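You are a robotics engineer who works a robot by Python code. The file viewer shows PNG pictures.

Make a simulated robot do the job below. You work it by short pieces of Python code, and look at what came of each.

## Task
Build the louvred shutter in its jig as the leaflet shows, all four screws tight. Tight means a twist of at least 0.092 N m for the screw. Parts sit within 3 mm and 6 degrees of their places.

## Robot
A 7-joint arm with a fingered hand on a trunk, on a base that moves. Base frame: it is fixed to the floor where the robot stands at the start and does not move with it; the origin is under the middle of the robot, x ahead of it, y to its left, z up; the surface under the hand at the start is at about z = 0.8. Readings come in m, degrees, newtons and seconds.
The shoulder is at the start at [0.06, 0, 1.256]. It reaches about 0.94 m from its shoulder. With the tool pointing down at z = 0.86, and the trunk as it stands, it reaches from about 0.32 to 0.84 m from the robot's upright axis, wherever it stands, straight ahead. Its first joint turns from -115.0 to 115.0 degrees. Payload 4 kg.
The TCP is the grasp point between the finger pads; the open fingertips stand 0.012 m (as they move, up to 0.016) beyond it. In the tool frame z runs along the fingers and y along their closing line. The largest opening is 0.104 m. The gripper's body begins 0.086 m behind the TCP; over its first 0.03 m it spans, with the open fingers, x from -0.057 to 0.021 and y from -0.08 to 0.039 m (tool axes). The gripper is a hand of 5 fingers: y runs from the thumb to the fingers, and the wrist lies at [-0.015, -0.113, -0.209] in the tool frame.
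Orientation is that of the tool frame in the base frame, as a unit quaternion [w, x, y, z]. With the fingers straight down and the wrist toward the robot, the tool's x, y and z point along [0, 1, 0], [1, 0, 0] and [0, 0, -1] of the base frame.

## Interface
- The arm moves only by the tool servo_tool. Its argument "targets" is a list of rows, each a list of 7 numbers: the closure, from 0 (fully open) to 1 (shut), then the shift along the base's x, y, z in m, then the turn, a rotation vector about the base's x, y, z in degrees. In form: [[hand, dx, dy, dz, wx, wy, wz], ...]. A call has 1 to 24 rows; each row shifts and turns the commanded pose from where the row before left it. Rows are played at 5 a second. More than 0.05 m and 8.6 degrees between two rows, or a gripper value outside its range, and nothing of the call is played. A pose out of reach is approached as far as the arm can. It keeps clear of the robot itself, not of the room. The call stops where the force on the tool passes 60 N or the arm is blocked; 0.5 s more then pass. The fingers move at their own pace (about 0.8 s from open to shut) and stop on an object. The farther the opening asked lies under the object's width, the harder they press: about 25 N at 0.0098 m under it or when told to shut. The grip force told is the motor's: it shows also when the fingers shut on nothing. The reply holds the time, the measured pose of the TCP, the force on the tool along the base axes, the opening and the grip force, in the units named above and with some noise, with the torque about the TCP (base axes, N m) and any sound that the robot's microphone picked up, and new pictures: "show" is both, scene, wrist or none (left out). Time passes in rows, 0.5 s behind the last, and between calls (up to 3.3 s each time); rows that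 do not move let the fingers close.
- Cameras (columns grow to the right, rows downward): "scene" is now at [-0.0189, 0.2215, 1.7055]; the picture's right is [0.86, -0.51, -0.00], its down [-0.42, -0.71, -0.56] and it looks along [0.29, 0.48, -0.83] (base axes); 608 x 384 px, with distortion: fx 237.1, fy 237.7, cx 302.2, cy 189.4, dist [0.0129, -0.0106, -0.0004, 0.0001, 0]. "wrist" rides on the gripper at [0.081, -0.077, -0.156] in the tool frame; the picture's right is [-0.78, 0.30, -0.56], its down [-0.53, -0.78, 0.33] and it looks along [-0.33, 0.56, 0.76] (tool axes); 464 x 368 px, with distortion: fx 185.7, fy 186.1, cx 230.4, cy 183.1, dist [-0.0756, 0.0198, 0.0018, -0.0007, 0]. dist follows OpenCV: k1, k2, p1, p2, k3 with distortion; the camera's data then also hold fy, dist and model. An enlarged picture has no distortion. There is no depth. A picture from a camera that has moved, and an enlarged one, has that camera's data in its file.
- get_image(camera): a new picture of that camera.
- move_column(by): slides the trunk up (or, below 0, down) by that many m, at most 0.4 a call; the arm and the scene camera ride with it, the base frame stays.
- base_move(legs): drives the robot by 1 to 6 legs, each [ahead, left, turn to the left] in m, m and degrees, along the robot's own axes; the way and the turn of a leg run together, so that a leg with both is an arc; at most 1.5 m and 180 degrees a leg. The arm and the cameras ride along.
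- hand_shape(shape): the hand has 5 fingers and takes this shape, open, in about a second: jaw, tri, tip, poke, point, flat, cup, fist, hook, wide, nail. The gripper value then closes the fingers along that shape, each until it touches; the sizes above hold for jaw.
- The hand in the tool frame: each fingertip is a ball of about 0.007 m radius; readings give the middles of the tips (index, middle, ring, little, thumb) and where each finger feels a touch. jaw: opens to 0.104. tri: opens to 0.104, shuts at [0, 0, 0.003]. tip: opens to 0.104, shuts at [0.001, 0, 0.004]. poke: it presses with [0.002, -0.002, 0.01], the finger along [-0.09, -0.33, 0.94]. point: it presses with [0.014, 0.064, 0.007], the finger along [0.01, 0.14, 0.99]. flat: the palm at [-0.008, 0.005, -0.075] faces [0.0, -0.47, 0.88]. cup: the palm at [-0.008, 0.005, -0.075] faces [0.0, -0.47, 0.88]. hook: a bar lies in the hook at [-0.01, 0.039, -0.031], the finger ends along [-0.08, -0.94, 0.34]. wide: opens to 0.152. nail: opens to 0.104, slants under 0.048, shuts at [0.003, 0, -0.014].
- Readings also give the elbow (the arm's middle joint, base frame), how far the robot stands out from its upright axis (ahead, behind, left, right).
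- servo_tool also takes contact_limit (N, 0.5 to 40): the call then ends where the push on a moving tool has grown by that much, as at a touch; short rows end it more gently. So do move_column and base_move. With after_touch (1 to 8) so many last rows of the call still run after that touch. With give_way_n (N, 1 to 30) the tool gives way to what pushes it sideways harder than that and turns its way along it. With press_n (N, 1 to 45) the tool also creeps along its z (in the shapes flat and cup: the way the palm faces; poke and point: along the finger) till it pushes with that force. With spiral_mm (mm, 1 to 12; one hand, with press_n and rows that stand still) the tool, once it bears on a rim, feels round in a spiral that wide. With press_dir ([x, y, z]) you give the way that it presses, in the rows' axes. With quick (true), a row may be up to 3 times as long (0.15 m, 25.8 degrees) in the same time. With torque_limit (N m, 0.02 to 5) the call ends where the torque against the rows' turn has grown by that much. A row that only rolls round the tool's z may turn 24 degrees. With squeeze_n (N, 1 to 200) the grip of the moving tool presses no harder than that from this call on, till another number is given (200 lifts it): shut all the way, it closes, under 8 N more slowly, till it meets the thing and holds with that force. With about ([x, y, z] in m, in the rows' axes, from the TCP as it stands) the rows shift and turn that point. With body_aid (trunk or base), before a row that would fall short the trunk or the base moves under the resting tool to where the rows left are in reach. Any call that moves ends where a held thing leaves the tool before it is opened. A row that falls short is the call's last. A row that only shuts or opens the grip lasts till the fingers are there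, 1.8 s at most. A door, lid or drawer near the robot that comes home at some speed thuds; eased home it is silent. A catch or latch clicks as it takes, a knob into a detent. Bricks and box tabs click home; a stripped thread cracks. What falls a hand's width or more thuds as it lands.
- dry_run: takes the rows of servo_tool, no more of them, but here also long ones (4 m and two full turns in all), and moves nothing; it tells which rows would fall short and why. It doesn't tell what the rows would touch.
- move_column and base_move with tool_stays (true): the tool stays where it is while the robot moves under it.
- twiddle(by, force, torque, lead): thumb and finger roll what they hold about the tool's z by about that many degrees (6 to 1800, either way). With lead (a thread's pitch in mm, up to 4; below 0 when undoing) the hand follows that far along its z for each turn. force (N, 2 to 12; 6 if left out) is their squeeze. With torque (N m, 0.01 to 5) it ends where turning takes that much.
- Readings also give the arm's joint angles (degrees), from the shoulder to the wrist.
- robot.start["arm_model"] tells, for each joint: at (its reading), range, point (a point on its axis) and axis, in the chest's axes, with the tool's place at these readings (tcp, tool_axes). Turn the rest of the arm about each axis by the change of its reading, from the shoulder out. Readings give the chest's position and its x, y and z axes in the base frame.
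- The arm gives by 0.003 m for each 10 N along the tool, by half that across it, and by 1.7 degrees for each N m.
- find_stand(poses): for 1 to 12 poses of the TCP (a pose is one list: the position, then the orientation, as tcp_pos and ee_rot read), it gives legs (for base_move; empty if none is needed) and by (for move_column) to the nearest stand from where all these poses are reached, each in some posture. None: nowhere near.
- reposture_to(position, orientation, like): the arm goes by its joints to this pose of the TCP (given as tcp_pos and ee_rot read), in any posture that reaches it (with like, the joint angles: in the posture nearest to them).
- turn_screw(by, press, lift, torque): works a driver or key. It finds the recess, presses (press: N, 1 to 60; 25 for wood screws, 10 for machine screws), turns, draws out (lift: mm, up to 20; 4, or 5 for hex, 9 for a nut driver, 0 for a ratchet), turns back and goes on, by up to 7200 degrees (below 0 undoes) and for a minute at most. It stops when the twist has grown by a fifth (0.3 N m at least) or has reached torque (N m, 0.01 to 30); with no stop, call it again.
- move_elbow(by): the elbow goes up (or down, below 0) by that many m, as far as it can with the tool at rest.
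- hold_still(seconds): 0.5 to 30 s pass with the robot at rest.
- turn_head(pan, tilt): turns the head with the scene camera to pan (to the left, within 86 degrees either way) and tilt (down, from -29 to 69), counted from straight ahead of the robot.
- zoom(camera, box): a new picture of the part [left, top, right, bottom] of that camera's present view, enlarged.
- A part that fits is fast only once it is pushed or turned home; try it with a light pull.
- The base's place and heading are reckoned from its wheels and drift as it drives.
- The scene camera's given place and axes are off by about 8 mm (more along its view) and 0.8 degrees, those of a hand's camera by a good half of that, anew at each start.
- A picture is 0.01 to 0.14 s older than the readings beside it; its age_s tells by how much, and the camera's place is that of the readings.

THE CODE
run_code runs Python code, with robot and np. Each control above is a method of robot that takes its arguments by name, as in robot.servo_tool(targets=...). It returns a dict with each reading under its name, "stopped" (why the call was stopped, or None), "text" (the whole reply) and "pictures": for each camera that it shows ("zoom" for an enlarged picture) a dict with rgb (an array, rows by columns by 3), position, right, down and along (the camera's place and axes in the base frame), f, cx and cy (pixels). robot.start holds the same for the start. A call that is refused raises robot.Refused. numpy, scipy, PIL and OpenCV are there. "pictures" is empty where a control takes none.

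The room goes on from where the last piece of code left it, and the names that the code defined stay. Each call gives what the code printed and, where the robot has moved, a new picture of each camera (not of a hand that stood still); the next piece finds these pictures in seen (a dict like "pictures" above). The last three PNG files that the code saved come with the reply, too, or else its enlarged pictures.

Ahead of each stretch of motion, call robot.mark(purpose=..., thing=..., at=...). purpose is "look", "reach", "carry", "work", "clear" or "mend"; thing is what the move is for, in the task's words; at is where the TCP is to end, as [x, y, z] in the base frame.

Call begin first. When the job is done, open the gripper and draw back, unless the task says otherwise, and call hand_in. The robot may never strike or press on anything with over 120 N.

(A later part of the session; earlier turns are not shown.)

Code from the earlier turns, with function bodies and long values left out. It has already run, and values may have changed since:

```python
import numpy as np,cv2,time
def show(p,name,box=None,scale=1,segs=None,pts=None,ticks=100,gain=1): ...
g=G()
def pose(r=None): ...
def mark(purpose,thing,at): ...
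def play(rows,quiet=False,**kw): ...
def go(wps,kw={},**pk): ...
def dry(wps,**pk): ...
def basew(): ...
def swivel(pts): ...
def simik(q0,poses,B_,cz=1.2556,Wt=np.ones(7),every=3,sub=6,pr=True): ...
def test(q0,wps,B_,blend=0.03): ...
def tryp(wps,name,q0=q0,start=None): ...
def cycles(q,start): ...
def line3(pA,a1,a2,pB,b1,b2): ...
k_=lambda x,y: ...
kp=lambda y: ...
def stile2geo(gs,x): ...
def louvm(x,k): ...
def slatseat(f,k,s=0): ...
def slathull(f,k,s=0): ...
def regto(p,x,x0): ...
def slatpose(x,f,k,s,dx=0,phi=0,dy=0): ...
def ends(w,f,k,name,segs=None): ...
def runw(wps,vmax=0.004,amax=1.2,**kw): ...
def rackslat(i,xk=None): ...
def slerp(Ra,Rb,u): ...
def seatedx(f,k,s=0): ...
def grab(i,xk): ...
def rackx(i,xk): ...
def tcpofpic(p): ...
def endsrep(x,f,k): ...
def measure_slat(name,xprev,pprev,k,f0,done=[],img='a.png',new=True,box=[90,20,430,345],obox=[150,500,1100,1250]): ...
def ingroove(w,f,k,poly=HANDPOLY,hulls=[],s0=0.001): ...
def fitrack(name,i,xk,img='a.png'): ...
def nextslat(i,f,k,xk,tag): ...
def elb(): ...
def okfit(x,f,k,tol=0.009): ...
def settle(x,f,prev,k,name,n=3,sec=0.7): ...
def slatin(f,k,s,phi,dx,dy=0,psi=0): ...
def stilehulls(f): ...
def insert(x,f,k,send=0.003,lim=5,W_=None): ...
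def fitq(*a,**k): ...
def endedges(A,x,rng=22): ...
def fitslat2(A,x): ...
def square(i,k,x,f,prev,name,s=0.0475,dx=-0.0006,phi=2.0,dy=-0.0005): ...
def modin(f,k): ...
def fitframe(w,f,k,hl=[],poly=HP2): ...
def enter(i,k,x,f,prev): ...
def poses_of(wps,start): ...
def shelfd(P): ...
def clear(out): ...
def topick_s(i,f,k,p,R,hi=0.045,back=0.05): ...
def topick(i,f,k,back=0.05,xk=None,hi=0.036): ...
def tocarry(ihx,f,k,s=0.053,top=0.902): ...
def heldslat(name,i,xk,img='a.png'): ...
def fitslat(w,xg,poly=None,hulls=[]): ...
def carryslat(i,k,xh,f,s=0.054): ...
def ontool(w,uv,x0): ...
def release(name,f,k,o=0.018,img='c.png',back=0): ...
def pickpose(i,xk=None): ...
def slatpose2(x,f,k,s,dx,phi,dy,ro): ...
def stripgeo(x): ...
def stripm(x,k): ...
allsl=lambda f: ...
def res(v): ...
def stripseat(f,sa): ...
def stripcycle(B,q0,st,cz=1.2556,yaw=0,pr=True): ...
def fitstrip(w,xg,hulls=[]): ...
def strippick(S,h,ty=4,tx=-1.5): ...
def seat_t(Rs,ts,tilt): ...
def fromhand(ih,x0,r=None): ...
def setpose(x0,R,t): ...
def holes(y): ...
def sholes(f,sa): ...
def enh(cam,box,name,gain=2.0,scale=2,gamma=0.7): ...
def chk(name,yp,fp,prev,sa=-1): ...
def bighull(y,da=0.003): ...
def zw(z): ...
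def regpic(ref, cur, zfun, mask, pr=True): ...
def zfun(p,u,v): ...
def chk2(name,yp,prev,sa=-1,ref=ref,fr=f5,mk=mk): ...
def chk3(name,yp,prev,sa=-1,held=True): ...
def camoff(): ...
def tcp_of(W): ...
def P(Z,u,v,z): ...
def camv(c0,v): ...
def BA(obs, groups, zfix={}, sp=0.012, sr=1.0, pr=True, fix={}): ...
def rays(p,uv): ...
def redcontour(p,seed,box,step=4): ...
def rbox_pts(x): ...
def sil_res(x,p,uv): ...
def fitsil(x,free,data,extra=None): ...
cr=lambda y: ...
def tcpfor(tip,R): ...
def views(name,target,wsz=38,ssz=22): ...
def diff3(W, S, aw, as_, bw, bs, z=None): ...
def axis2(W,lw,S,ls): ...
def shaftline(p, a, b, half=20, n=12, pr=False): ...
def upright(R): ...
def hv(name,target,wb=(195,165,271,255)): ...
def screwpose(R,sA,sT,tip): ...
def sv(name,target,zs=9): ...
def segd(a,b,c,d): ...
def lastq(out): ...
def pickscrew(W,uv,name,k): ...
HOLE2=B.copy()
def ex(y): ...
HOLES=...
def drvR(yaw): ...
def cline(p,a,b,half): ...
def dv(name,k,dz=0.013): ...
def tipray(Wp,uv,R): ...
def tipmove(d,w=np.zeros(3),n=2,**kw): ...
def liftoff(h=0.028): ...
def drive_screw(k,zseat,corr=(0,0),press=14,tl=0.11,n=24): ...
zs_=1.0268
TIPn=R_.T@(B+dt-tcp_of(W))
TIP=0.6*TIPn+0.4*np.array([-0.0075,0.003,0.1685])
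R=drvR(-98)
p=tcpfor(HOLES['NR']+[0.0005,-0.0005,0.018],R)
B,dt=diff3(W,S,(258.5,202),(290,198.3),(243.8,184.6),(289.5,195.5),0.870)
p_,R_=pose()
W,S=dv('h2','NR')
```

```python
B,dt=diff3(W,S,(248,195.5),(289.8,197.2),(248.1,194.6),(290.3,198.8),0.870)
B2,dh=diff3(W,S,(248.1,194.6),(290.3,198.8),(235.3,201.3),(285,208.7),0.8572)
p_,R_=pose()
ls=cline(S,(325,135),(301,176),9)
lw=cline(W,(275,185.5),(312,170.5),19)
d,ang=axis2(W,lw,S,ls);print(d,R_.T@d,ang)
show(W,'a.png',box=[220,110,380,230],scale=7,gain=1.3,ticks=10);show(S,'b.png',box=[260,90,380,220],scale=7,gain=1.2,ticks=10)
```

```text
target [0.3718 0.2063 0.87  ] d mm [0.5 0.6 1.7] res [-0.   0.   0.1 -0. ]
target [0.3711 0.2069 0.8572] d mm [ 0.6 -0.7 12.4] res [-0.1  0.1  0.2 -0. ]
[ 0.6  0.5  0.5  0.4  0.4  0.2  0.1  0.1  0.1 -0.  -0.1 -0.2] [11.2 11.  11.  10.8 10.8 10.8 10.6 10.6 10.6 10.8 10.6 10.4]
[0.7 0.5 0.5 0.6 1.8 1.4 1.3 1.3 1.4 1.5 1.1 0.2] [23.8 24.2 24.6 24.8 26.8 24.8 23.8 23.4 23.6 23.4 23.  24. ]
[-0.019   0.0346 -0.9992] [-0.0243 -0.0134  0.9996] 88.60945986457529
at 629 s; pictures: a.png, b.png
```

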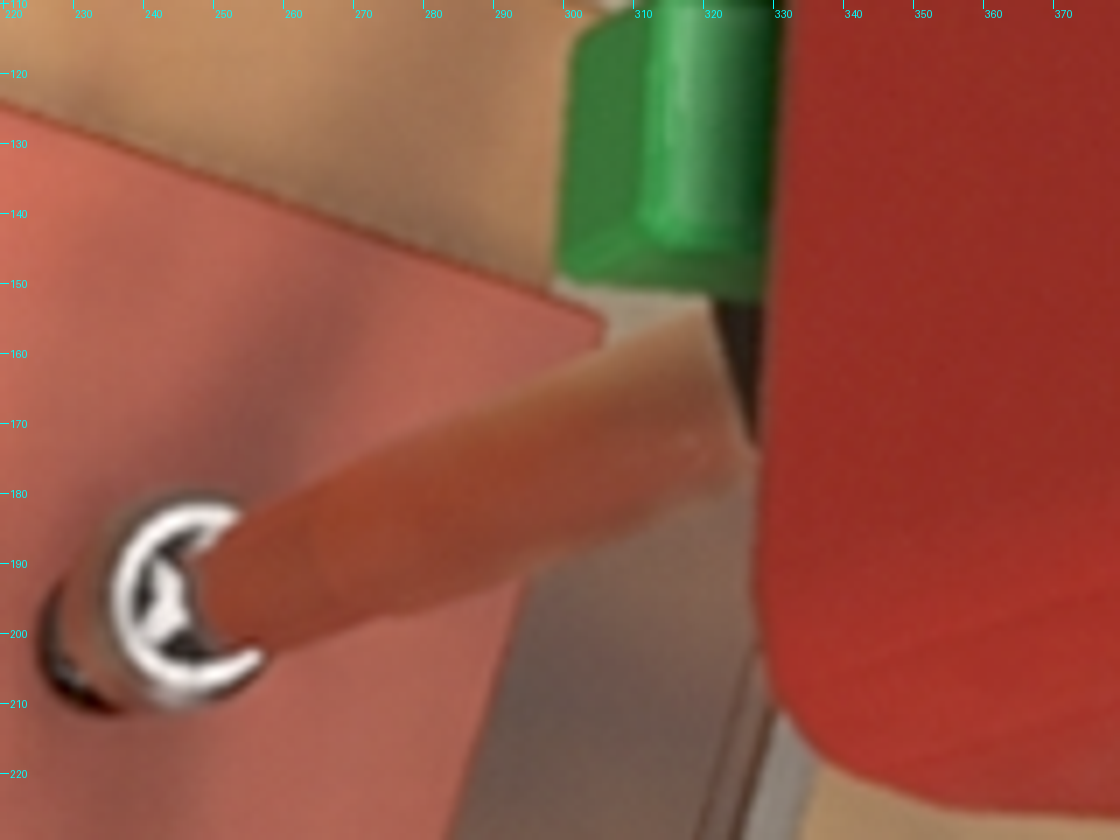

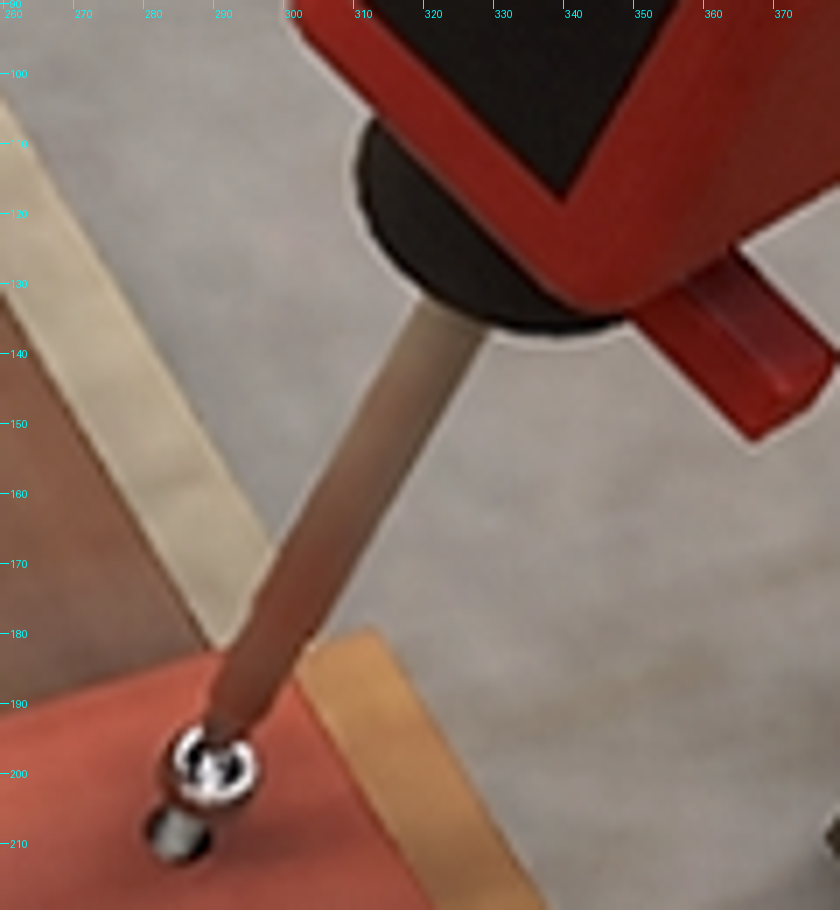

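```python
TIP=np.array([-0.0105,0.0,0.168]);AX=np.array([-0.027,-0.007,1]);AX/=np.linalg.norm(AX)
w=upright(pose()[1]);print(w)
r=tipmove([-0.0006,-0.0004,0.0],w*0.9)
W,S=dv('h3','NR');print(tcp_of(W))
```

```text
[-1.639  -1.2896 -0.    ]
t 630.2 p [0.3783 0.2039 1.0397] y [-0.145 -0.989 -0.003] z [ 0.025 -0.001 -1.   ] F [-0.5  0.7 -1.9] M [-0.01 -0.05  0.  ] open 0.0341 grip 24.9 q [-4.3, 46.1, -52.0, 117.5, 8.4, 12.1, 59.4] | stop: None | touch: [[0.0061, 0.019, 0.0042], [-0.0106, 0.0263, 0.0045], [-0.0218, 0.0171, -0.0002], -, [-0.01, -0.0192, 0.0]] ; joints allow a turn about the tool's z of: [160.0, -360.0]
[0.3791 0.2048 1.0399]
at 630 s; pictures: scene, wrist, a.png, b.png
```

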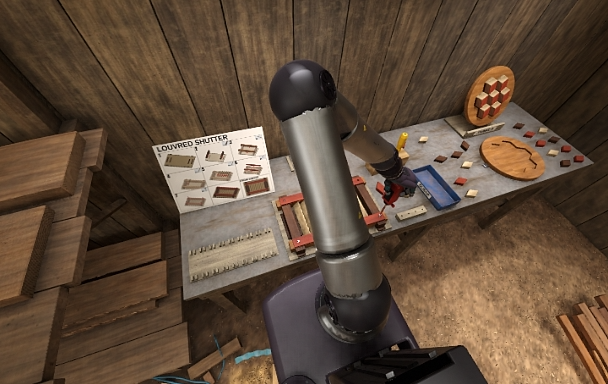

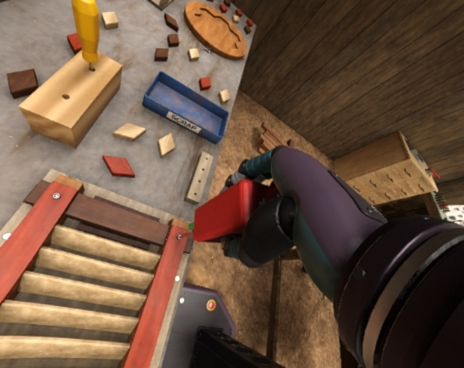

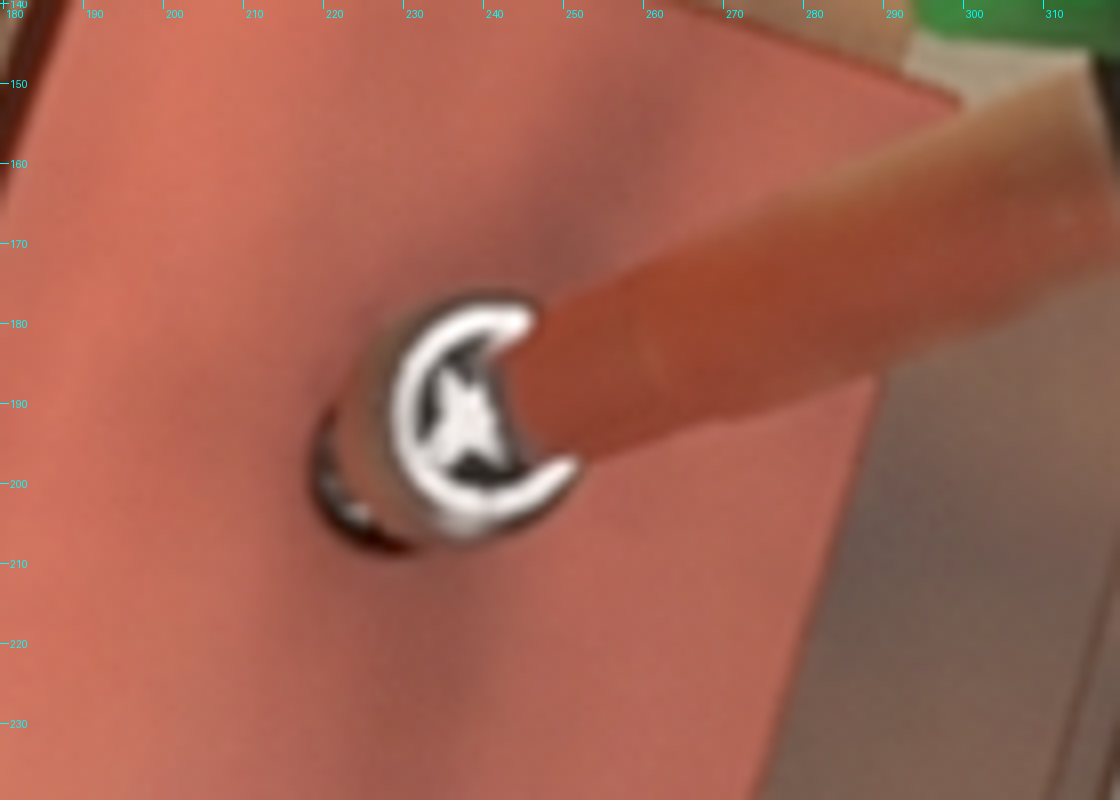

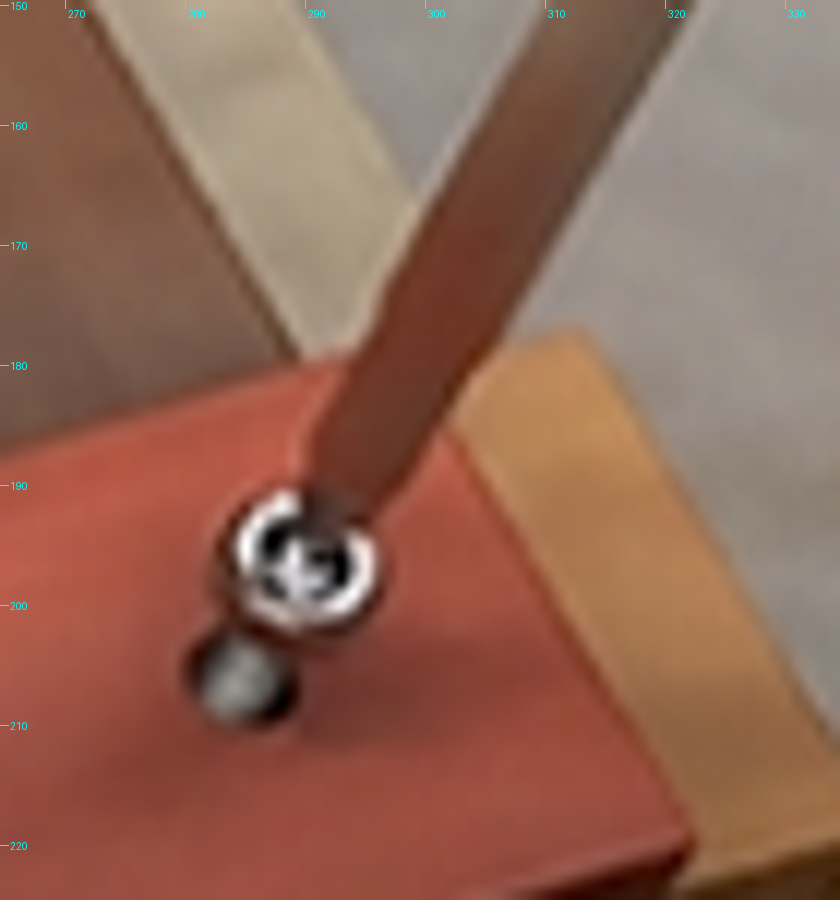

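```python
zs_=1.0255
r=drive_screw('NR',zs_,corr=(-0.0003,0.0003),tl=0.12)
if pose()[0][2]<zs_+0.003: liftoff()
W,S=dv('h4','NR',0.005);print(tcp_of(W))
```

```text
t 635.5 p [0.38   0.2036 1.026 ] y [-0.177 -0.984  0.005] z [ 0.02  -0.009 -1.   ] F [-0.5  0.9 -0.4] M [ 0.07 -0.01  0.13] open 0.0348 grip 25.3 q [-4.4, 49.3, -51.4, 116.8, 10.2, 11.9, 61.3] | stop: stopped in row 24: the torque grew by the amount asked; the commanded pose is now the measured one | touch: [[0.0056, 0.019, 0.0039], [-0.0114, 0.0242, 0.0041], [-0.0216, 0.0157, 0.0002], -, [-0.0102, -0.0201, 0.0011]] ; joints allow a turn about the tool's z of: [160.0, -360.0] ; stopped in row 24: the torque grew by the amount asked; the commanded pose is now the measured one
[0.07, 0.02, 0.13] []
t 636.8 p [0.379  0.2039 1.0535] y [-0.179 -0.984  0.003] z [ 0.023 -0.007 -1.   ] F [ 0.6  0.5 -3.4] M [-0.01 -0.02  0.04] open 0.0331 grip 24.9 q [-6.9, 45.7, -55.0, 117.0, 8.9, 15.3, 60.3] | stop: None | touch: [[0.0059, 0.019, 0.0036], [-0.0114, 0.0256, 0.0034], [-0.0227, 0.017, -0.0001], -, [-0.0122, -0.0184, 0.0009]] ; joints allow a turn about the tool's z of: [160.0, -70.0]
[]
[0.3789 0.2042 1.0538]
at 637 s; pictures: scene, wrist, a.png, b.png
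```

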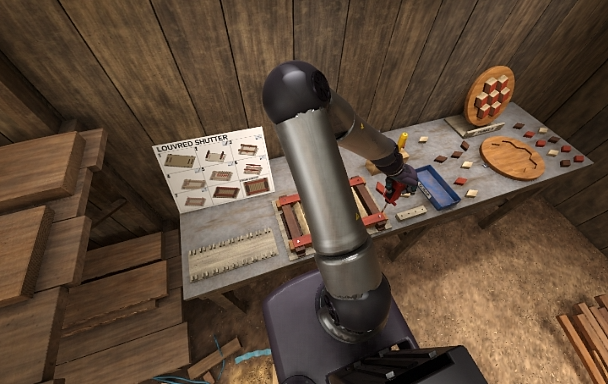

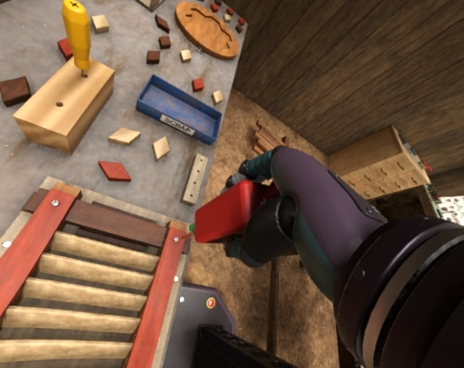

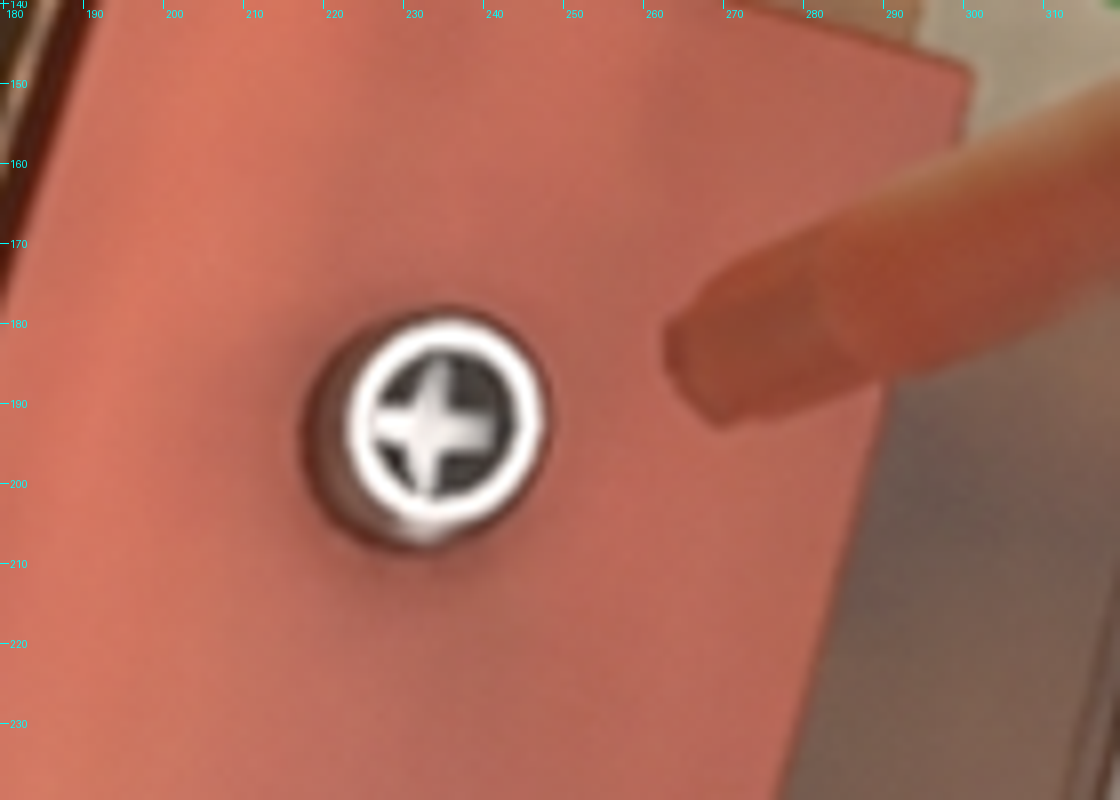

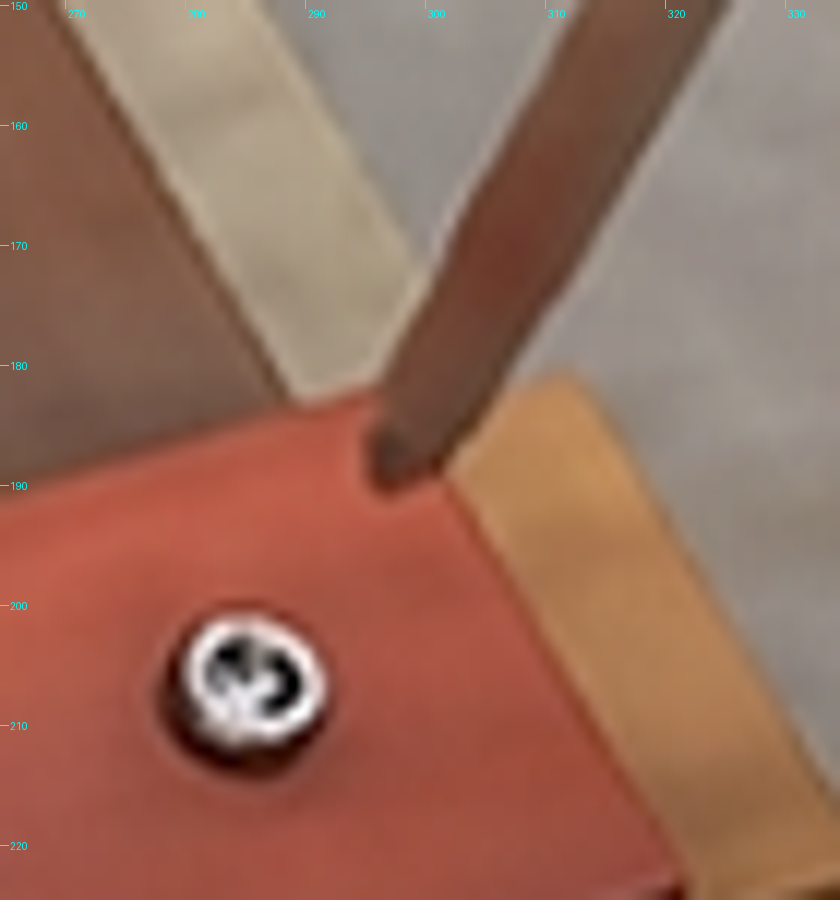

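```python
B,dt=diff3(W,S,(265.5,185.5),(296.2,190.5),(235.3,192.2),(285.7,206),0.8612)
p_,R_=pose();TIPn=R_.T@(B+dt-tcp_of(W));print(TIPn)
TIP=0.6*TIPn+0.4*TIP;print(TIP)
AX=np.array([TIP[0]+0.006,TIP[1],0.168]);AX/=np.linalg.norm(AX);print(AX)
R=drvR(-100);p=tcpfor(HOLES['FR']+[-0.0005,0,0.0085],R)
mark('carry','electric driver',p)
r=go([(p+[-0.025,0,0.014],R),(p,R)],vmax=0.04,ease=3)
W,S=dv('i1','FR',0.005);print(tcp_of(W))
```

```text
target [0.3712 0.2051 0.8612] d mm [-1.5  0.5 24.1] res [-0.1  0.1  0.2 -0. ]
[-0.0133 -0.0002  0.1683]
[-0.0122 -0.0001  0.1682]
[-0.0369 -0.0005  0.9993]
t 639.0 p [0.572  0.2038 1.033 ] y [-0.175 -0.985 -0.003] z [ 0.039 -0.004 -0.999] F [-0.  -0.1 -4.1] M [ 0.01  0.02 -0.01] open 0.0324 grip 24.8 q [-5.7, 63.3, -51.4, 81.9, 13.7, 37.7, 71.0] | stop: None | touch: [[0.0055, 0.017, 0.004], [-0.0125, 0.0252, 0.004], [-0.0238, 0.0179, 0.0008], -, [-0.016, -0.0187, -0.0009]] ; joints allow a turn about the tool's z of: [100.0, -220.0]
[0.5714 0.2049 1.0333]
at 639 s; pictures: scene, wrist, a.png, b.png
```

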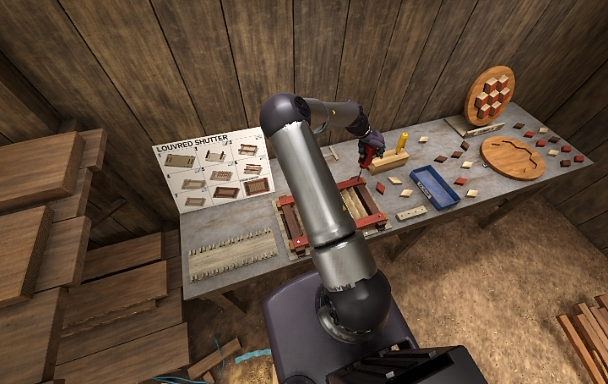

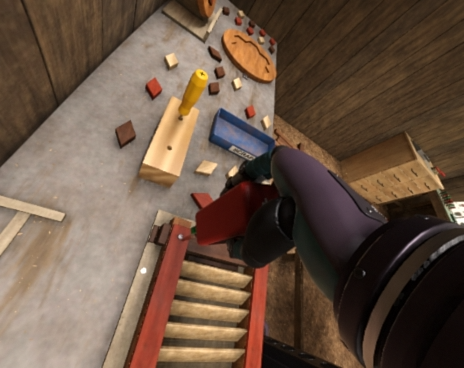

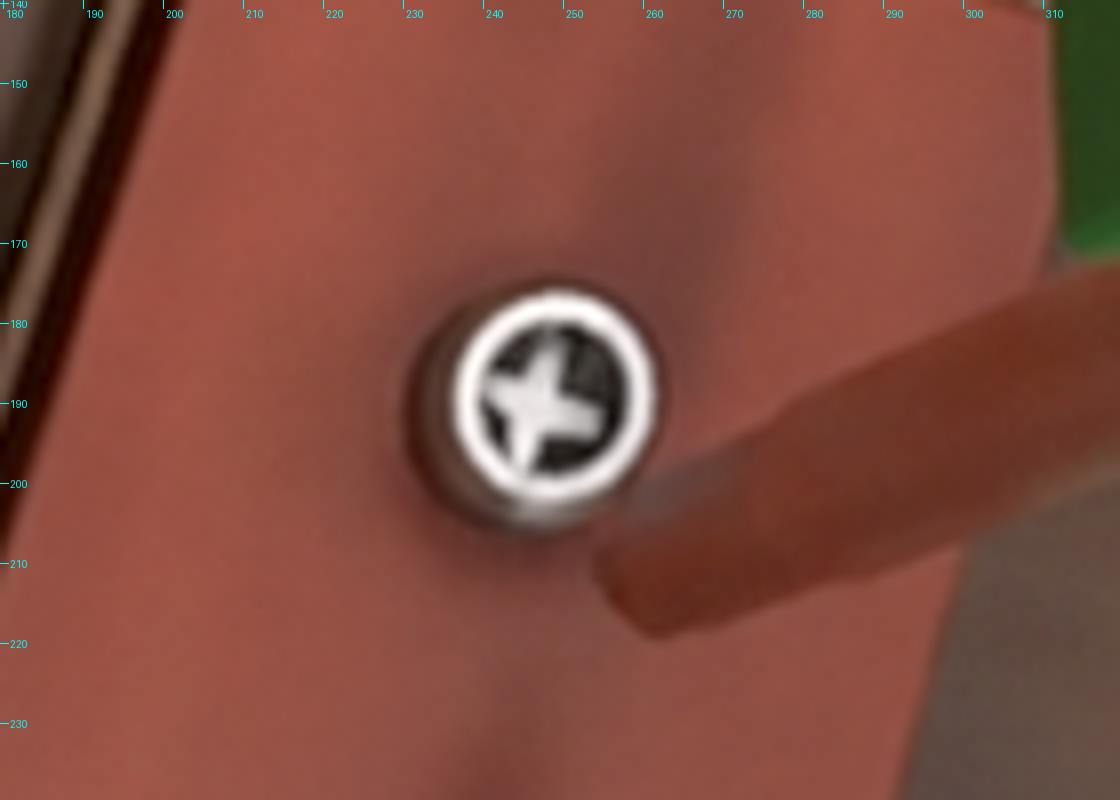

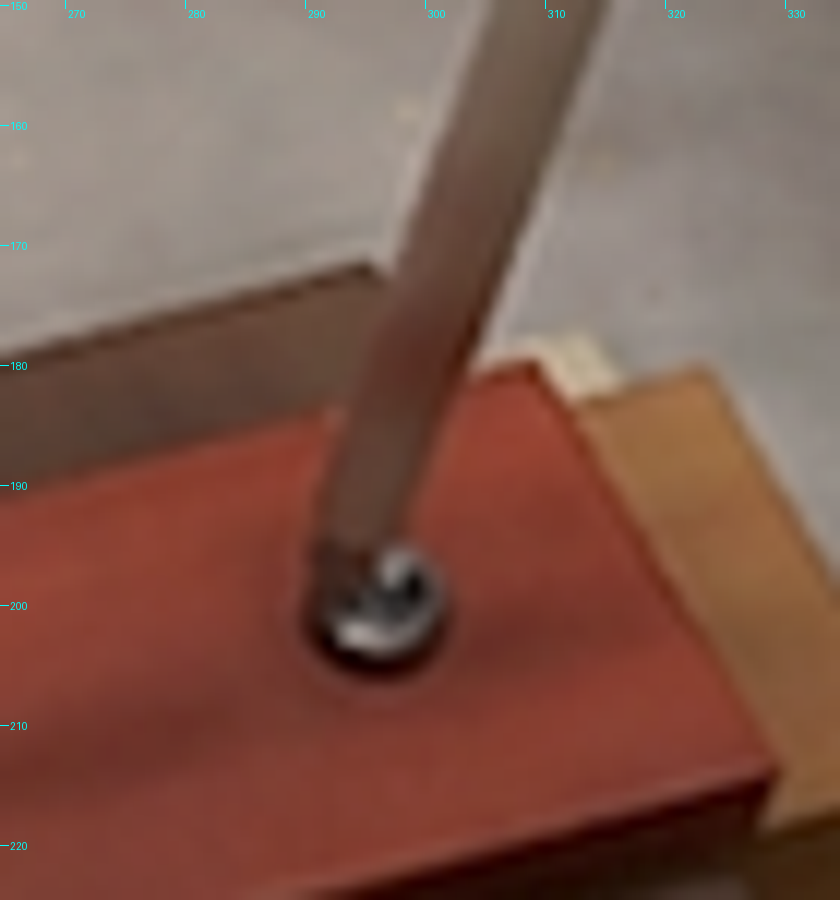

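```python
B,dt=diff3(W,S,(256.5,212),(292,200.5),(248.9,188.8),(296.2,199.3),0.8612)
p_,R_=pose();TIPn=R_.T@(B+dt-tcp_of(W));print(TIPn)
r=tipmove([-dt[0],-dt[1],0.001],squeeze_n=15)
print(r['fingertips'])
W,S=dv('i2','FR',0.005);print(tcp_of(W))
r=robot.get_image(camera='wrist');print(r.get('fingertips'),r.get('touch'))
```

```text
target [0.565  0.2033 0.8612] d mm [-2.8  6.6  4.8] res [ 0.2 -0.2 -0.6  0.1]
[-0.0164 -0.0028  0.1668]
t 640.0 p [0.575  0.1959 1.034 ] y [-0.175 -0.985 -0.003] z [ 0.039 -0.004 -0.999] F [-0.   0.1 -3.6] M [-0.01 -0.   -0.01] open 0.0344 grip 15.3 q [-4.6, 63.6, -51.2, 80.7, 13.7, 38.1, 70.6] | stop: None | touch: [[0.0064, 0.0165, 0.0038], [-0.0104, 0.0247, 0.0038], [-0.0236, 0.0172, 0.0007], -, [-0.0135, -0.0197, 0.0007]] ; joints allow a turn about the tool's z of: [90.0, -210.0]
[[0.0079, 0.0224, 0.0039], [-0.0092, 0.0292, 0.0044], [-0.0282, 0.0194, -0.0004], [-0.0426, 0.0407, -0.0121], [-0.0161, -0.0243, 0.001]]
[0.5752 0.1976 1.0346]
None None
at 640 s; pictures: scene, wrist, a.png, b.png
```

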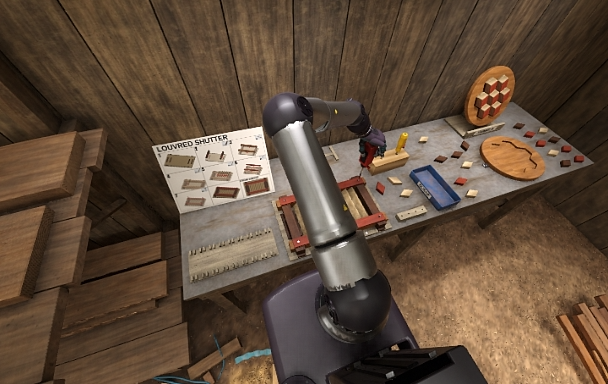

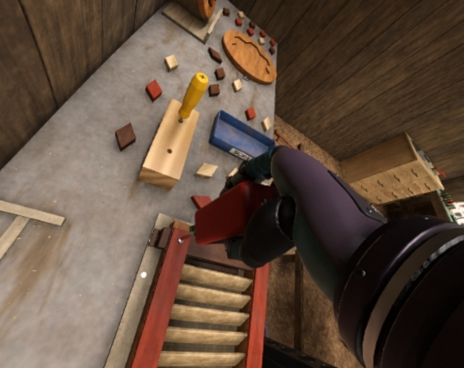

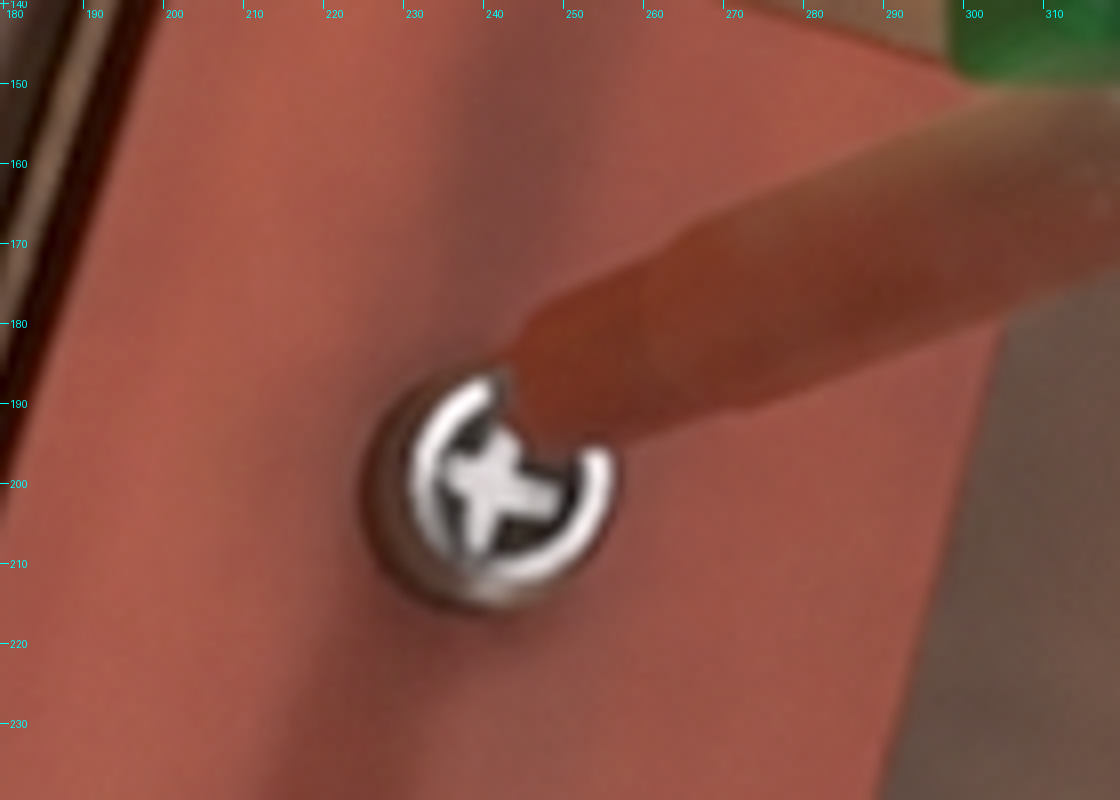

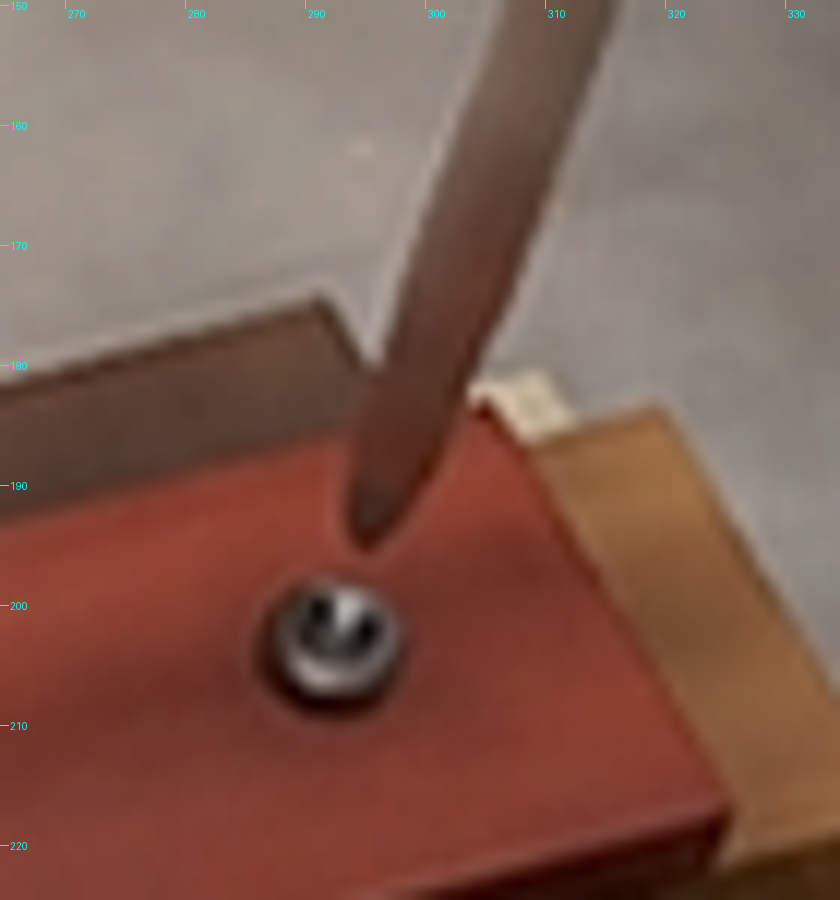

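```python
B,dt=diff3(W,S,(244,189),(295,195.5),(243.6,199.3),(292.6,202.3),0.8612)
p_,R_=pose();TIP=R_.T@(B+dt-tcp_of(W));print(TIP)
ls=cline(S,(319,128),(304,168),8);lw=cline(W,(272,178.5),(305,166.3),19)
d,ang=axis2(W,lw,S,ls);print(d,R_.T@d,ang)
r=tipmove([-dt[0],-dt[1],-max(0,dt[2]-0.002)])
print(r['fingertips'])
W,S=dv('i3','FR',0.005);print(tcp_of(W))
```

```text
target [0.5669 0.2026 0.8612] d mm [ 2.1 -1.9  4.9] res [ 0.  -0.  -0.1  0. ]
[-0.0132 -0.0014  0.1681]
[-0.7 -0.6 -0.7 -0.6 -0.6 -0.6 -0.6 -0.7 -0.7 -0.5 -0.6 -0.6] [9.  9.2 9.  9.2 9.2 9.2 9.2 9.  9.  9.  9.2 9.2]
[-0.3 -0.2 -0.3 -0.5 -0.6 -0.6 -0.7 -0.8 -0.9 -0.9 -0.9 -3.2] [24.6 24.8 25.  25.  24.8 25.2 25.  25.2 25.4 25.  24.6 29.2]
[ 0.0129  0.0301 -0.9995] [-0.0312 -0.0289  0.9991] 80.24924030256125
t 640.8 p [0.5742 0.1988 1.032 ] y [-0.173 -0.985 -0.003] z [ 0.039 -0.004 -0.999] F [-0.5  0.3 -3.5] M [-0.03 -0.03  0.02] open 0.0345 grip 15.3 q [-4.9, 63.8, -51.1, 81.1, 13.8, 37.6, 70.8] | stop: None | touch: [[0.0059, 0.0173, 0.0047], [-0.0106, 0.0251, 0.0032], [-0.0233, 0.0179, 0.0006], -, [-0.0134, -0.0199, 0.0007]] ; joints allow a turn about the tool's z of: [90.0, -210.0]
[[0.0079, 0.0224, 0.0039], [-0.0084, 0.0288, 0.0038], [-0.0282, 0.0194, -0.0004], [-0.0426, 0.0407, -0.0121], [-0.0142, -0.0249, 0.0015]]
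[0.5734 0.1994 1.0316]
at 641 s; pictures: scene, wrist, a.png, b.png
```

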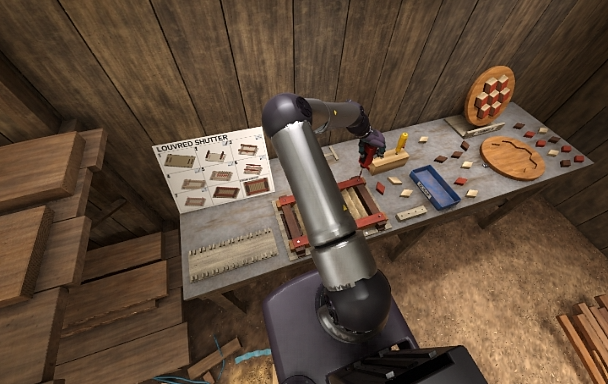

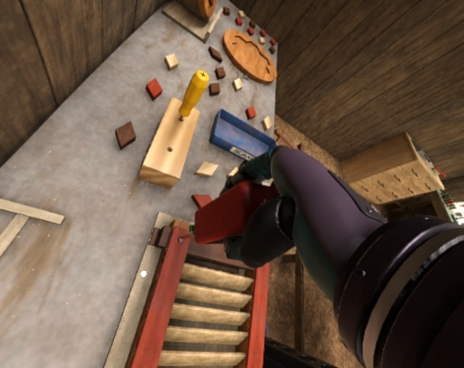

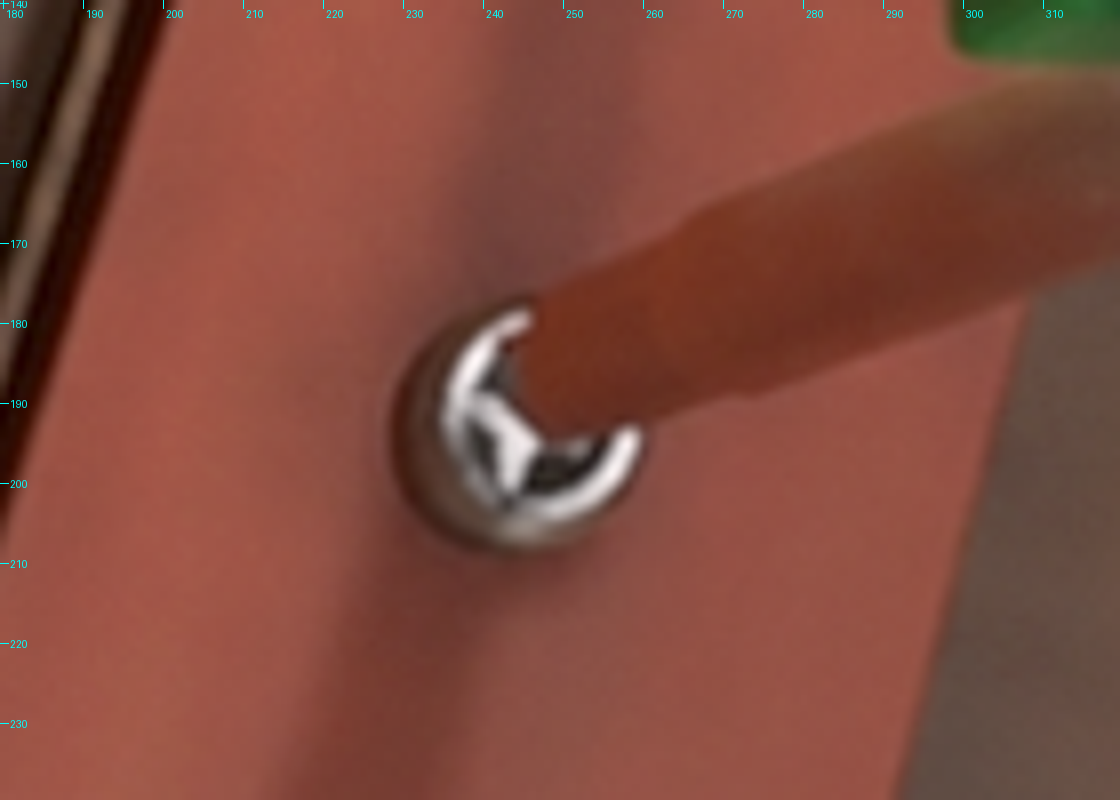

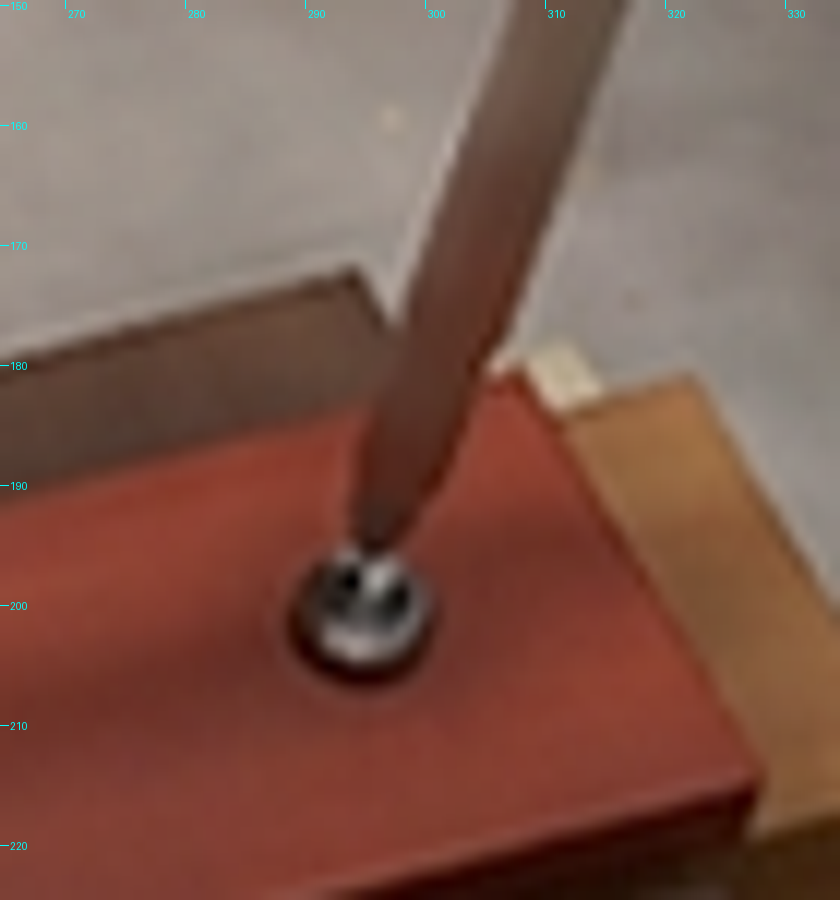

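```python
B,dt=diff3(W,S,(245,186.8),(295.3,196),(247.5,191.3),(295,199.4),0.8612)
mark('work','screw',pose()[0]-[0,0,0.006])
d=g.Rw.T@np.array([-dt[0],-dt[1],0])
rows=[[1,*d,0,0,-0.1]]+[[1,0,0,0,0,0,-0.1] for _ in range(9)]
r=play(rows,press_n=13,press_dir=[0,0,-1],torque_limit=0.11)
print(r['torque'],r['fingertips'])
r=liftoff(0.040);print(r['fingertips'])
W,S=dv('i4','FR',0.005);print(tcp_of(W))
```

```text
target [0.5659 0.2025 0.8612] d mm [ 1.6 -0.7  1.9] res [ 0. -0. -0.  0.]
t 642.2 p [0.5739 0.1977 1.026 ] y [-0.167 -0.986  0.007] z [ 0.036 -0.013 -0.999] F [-0.   0.4  3.7] M [0.15 0.04 0.01] open 0.0376 grip 15.2 q [-4.9, 64.4, -51.0, 81.2, 13.8, 36.8, 70.9] | stop: stopped in row 5: the torque grew by the amount asked; the commanded pose is now the measured one | touch: [[0.0053, 0.0203, 0.004], [-0.0121, 0.0241, 0.0038], [-0.022, 0.0169, -0.0008], -, [-0.0063, -0.0205, 0.0021]] ; joints allow a turn about the tool's z of: [100.0, -210.0] ; stopped in row 5: the torque grew by the amount asked; the commanded pose is now the measured one
[0.12, 0.1, 0.01] [[0.0072, 0.0238, 0.0045], [-0.0109, 0.0287, 0.0045], [-0.0278, 0.0179, 0.0001], [-0.0426, 0.0407, -0.0121], [-0.0079, -0.0242, 0.0016]]
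t 643.5 p [0.5719 0.1975 1.0635] y [-0.167 -0.986  0.004] z [ 0.041 -0.011 -0.999] F [ 0.  -0.4 -3.4] M [ 0.01 -0.04 -0.03] open 0.0361 grip 15.3 q [-5.8, 60.5, -52.7, 81.6, 12.5, 39.7, 69.5] | stop: None | touch: [[0.0047, 0.0179, 0.003], [-0.0124, 0.0247, 0.006], [-0.0223, 0.018, 0.0004], -, [-0.012, -0.0202, 0.0006]] ; joints allow a turn about the tool's z of: [90.0, -210.0]
[]
[[0.007, 0.0212, 0.0046], [-0.0091, 0.0292, 0.0053], [-0.0268, 0.0195, 0.0009], [-0.0426, 0.0407, -0.0121], [-0.0142, -0.0251, 0.0007]]
[0.5732 0.1987 1.0631]
at 644 s; pictures: scene, wrist, a.png, b.png
```

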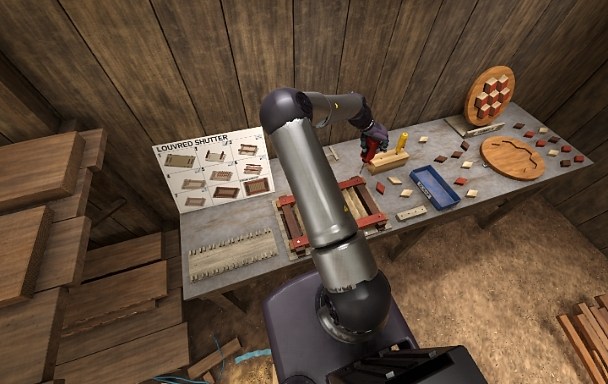

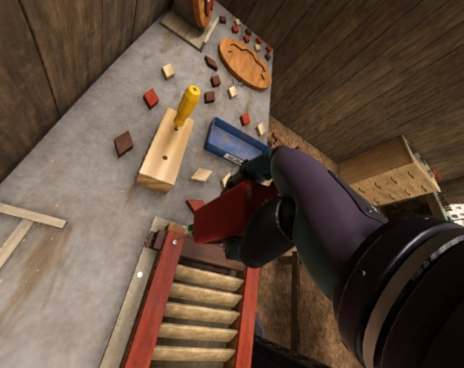

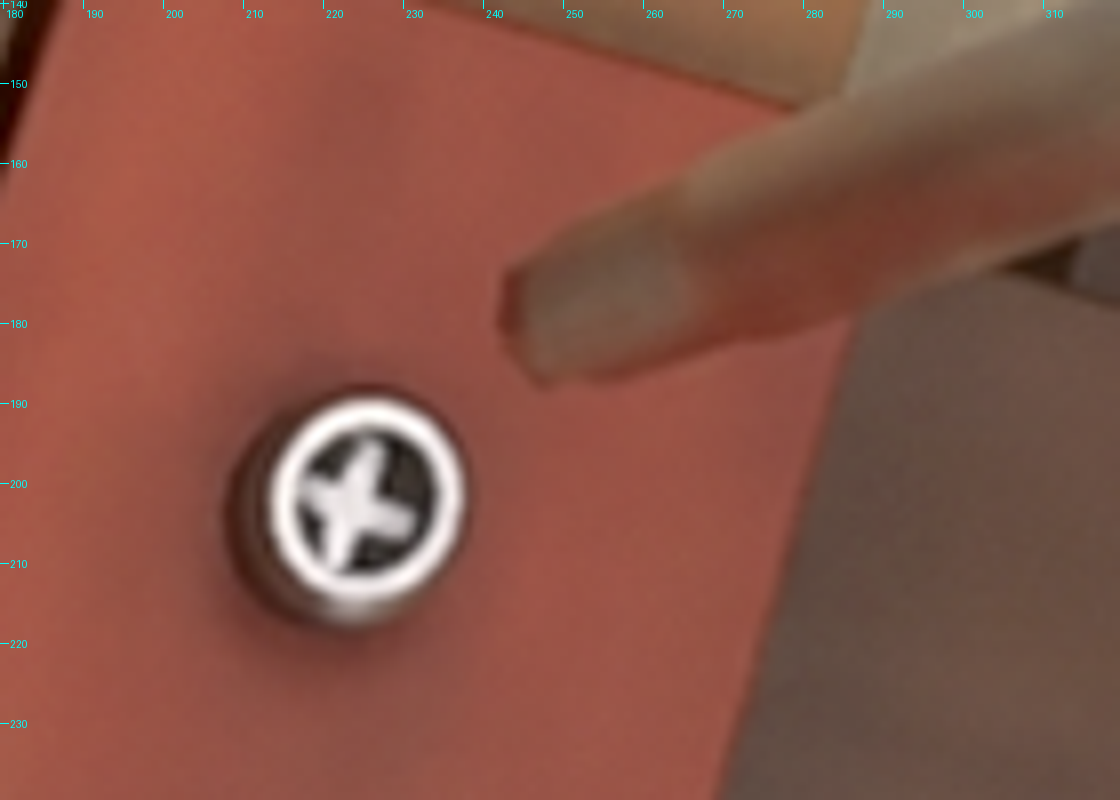

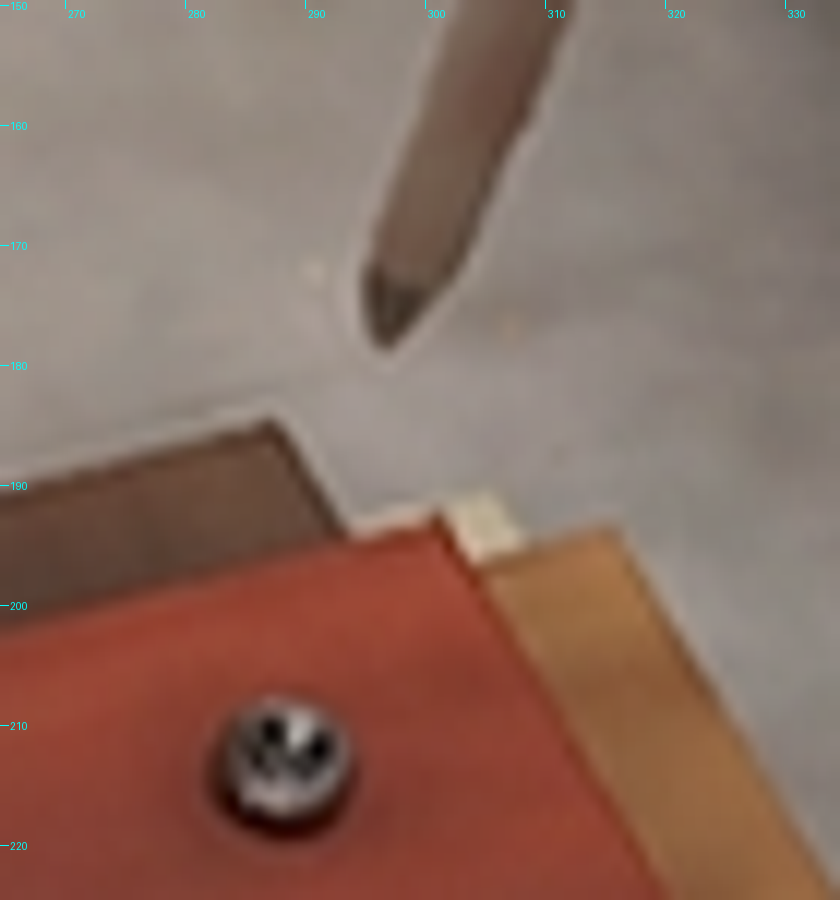

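```python
B,dt=diff3(W,S,(244.5,180),(296.6,178.5),(225.4,201.8),(288.3,212.2),0.8612)
p_,R_=pose();TIP=R_.T@(B+dt-tcp_of(W));print(TIP)
ls=cline(S,(319,118),(304.5,159),8);lw=cline(W,(270,171.5),(305,158.5),19)
d,ang=axis2(W,lw,S,ls);print(d,R_.T@d,ang)
AX=0.5*(R_.T@d)+0.5*np.array([TIP[0]+0.007,TIP[1],0.168])/0.168;AX/=np.linalg.norm(AX);print(AX)
for yaw in(-100,-105):
    R=drvR(yaw);p=tcpfor(HOLE2+[0,0,0.008],R);print(p)
    dry([(p+[-0.015,0.03,0.012],R),(p,R),(p-[0,0,0.075],R)])
    out=simik(np.array(g.last['joint angles']),poses_of([(p,R),(p-[0,0,0.075],R)],pose()),basew(),every=3)
```

```text
target [0.5667 0.2029 0.8612] d mm [ 4.9 -1.3 33.8] res [ 0.2 -0.2 -0.6  0.1]
[-0.0092 -0.0032  0.1678]
[-1.1  0.6 -1.4 -1.7 -1.1 -0.8 -0.5 -0.4 -0.1  0.2  0.3  0.5] [ 9.4  6.4 10.4  9.4  7.4  8.   8.6  8.4  8.6  8.8  9.   8.6]
[ 2.3  3.   3.2 -2.  -0.6 -0.6  3.  -0.  -0.  -0.2 -0.2 -0.2] [18.2 18.4 18.4 28.4 26.  26.  19.2 25.6 25.6 25.6 26.  26.8]
[ 0.0226  0.0344 -0.9992] [-0.0253 -0.0413  0.9988] 82.18500857084356
[-0.019  -0.0303  0.9994]
[0.6455 0.0472 1.0511]
8 every row is in reach
fingertips at the last pose, as now bent (base frame): [[0.579, 0.294, 0.973], [0.565, 0.283, 0.972], [0.546, 0.287, 0.975], [0.535, 0.263, 0.989], [0.547, 0.334, 0.974]]
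0 [ -3.  62. -52.  77.  13.  42.  69.] sw -44 err 0.0
3 [ 13.  73. -50.  49.  14.  52.  68.] sw -47 err 0.2
6 [ 23.  86. -49.  27.  14.  57.  72.] sw -49 err 0.0
7 [ 24.  88. -49.  26.  14.  57.  72.] sw -50 err 0.0
[0.6456 0.0466 1.0511]
8 every row is in reach
fingertips at the last pose, as now bent (base frame): [[0.578, 0.293, 0.973], [0.562, 0.283, 0.972], [0.544, 0.289, 0.975], [0.531, 0.266, 0.989], [0.549, 0.335, 0.974]]
0 [ -3.  62. -52.  77.  13.  42.  70.] sw -44 err 0.0
3 [ 14.  74. -51.  46.  14.  56.  71.] sw -48 err 0.2
6 [ 26.  89. -51.  20.  14.  64.  77.] sw -51 err 0.0
7 [ 26.  90. -51.  19.  14.  64.  78.] sw -51 err 0.0
at 644 s; pictures: scene, wrist
```

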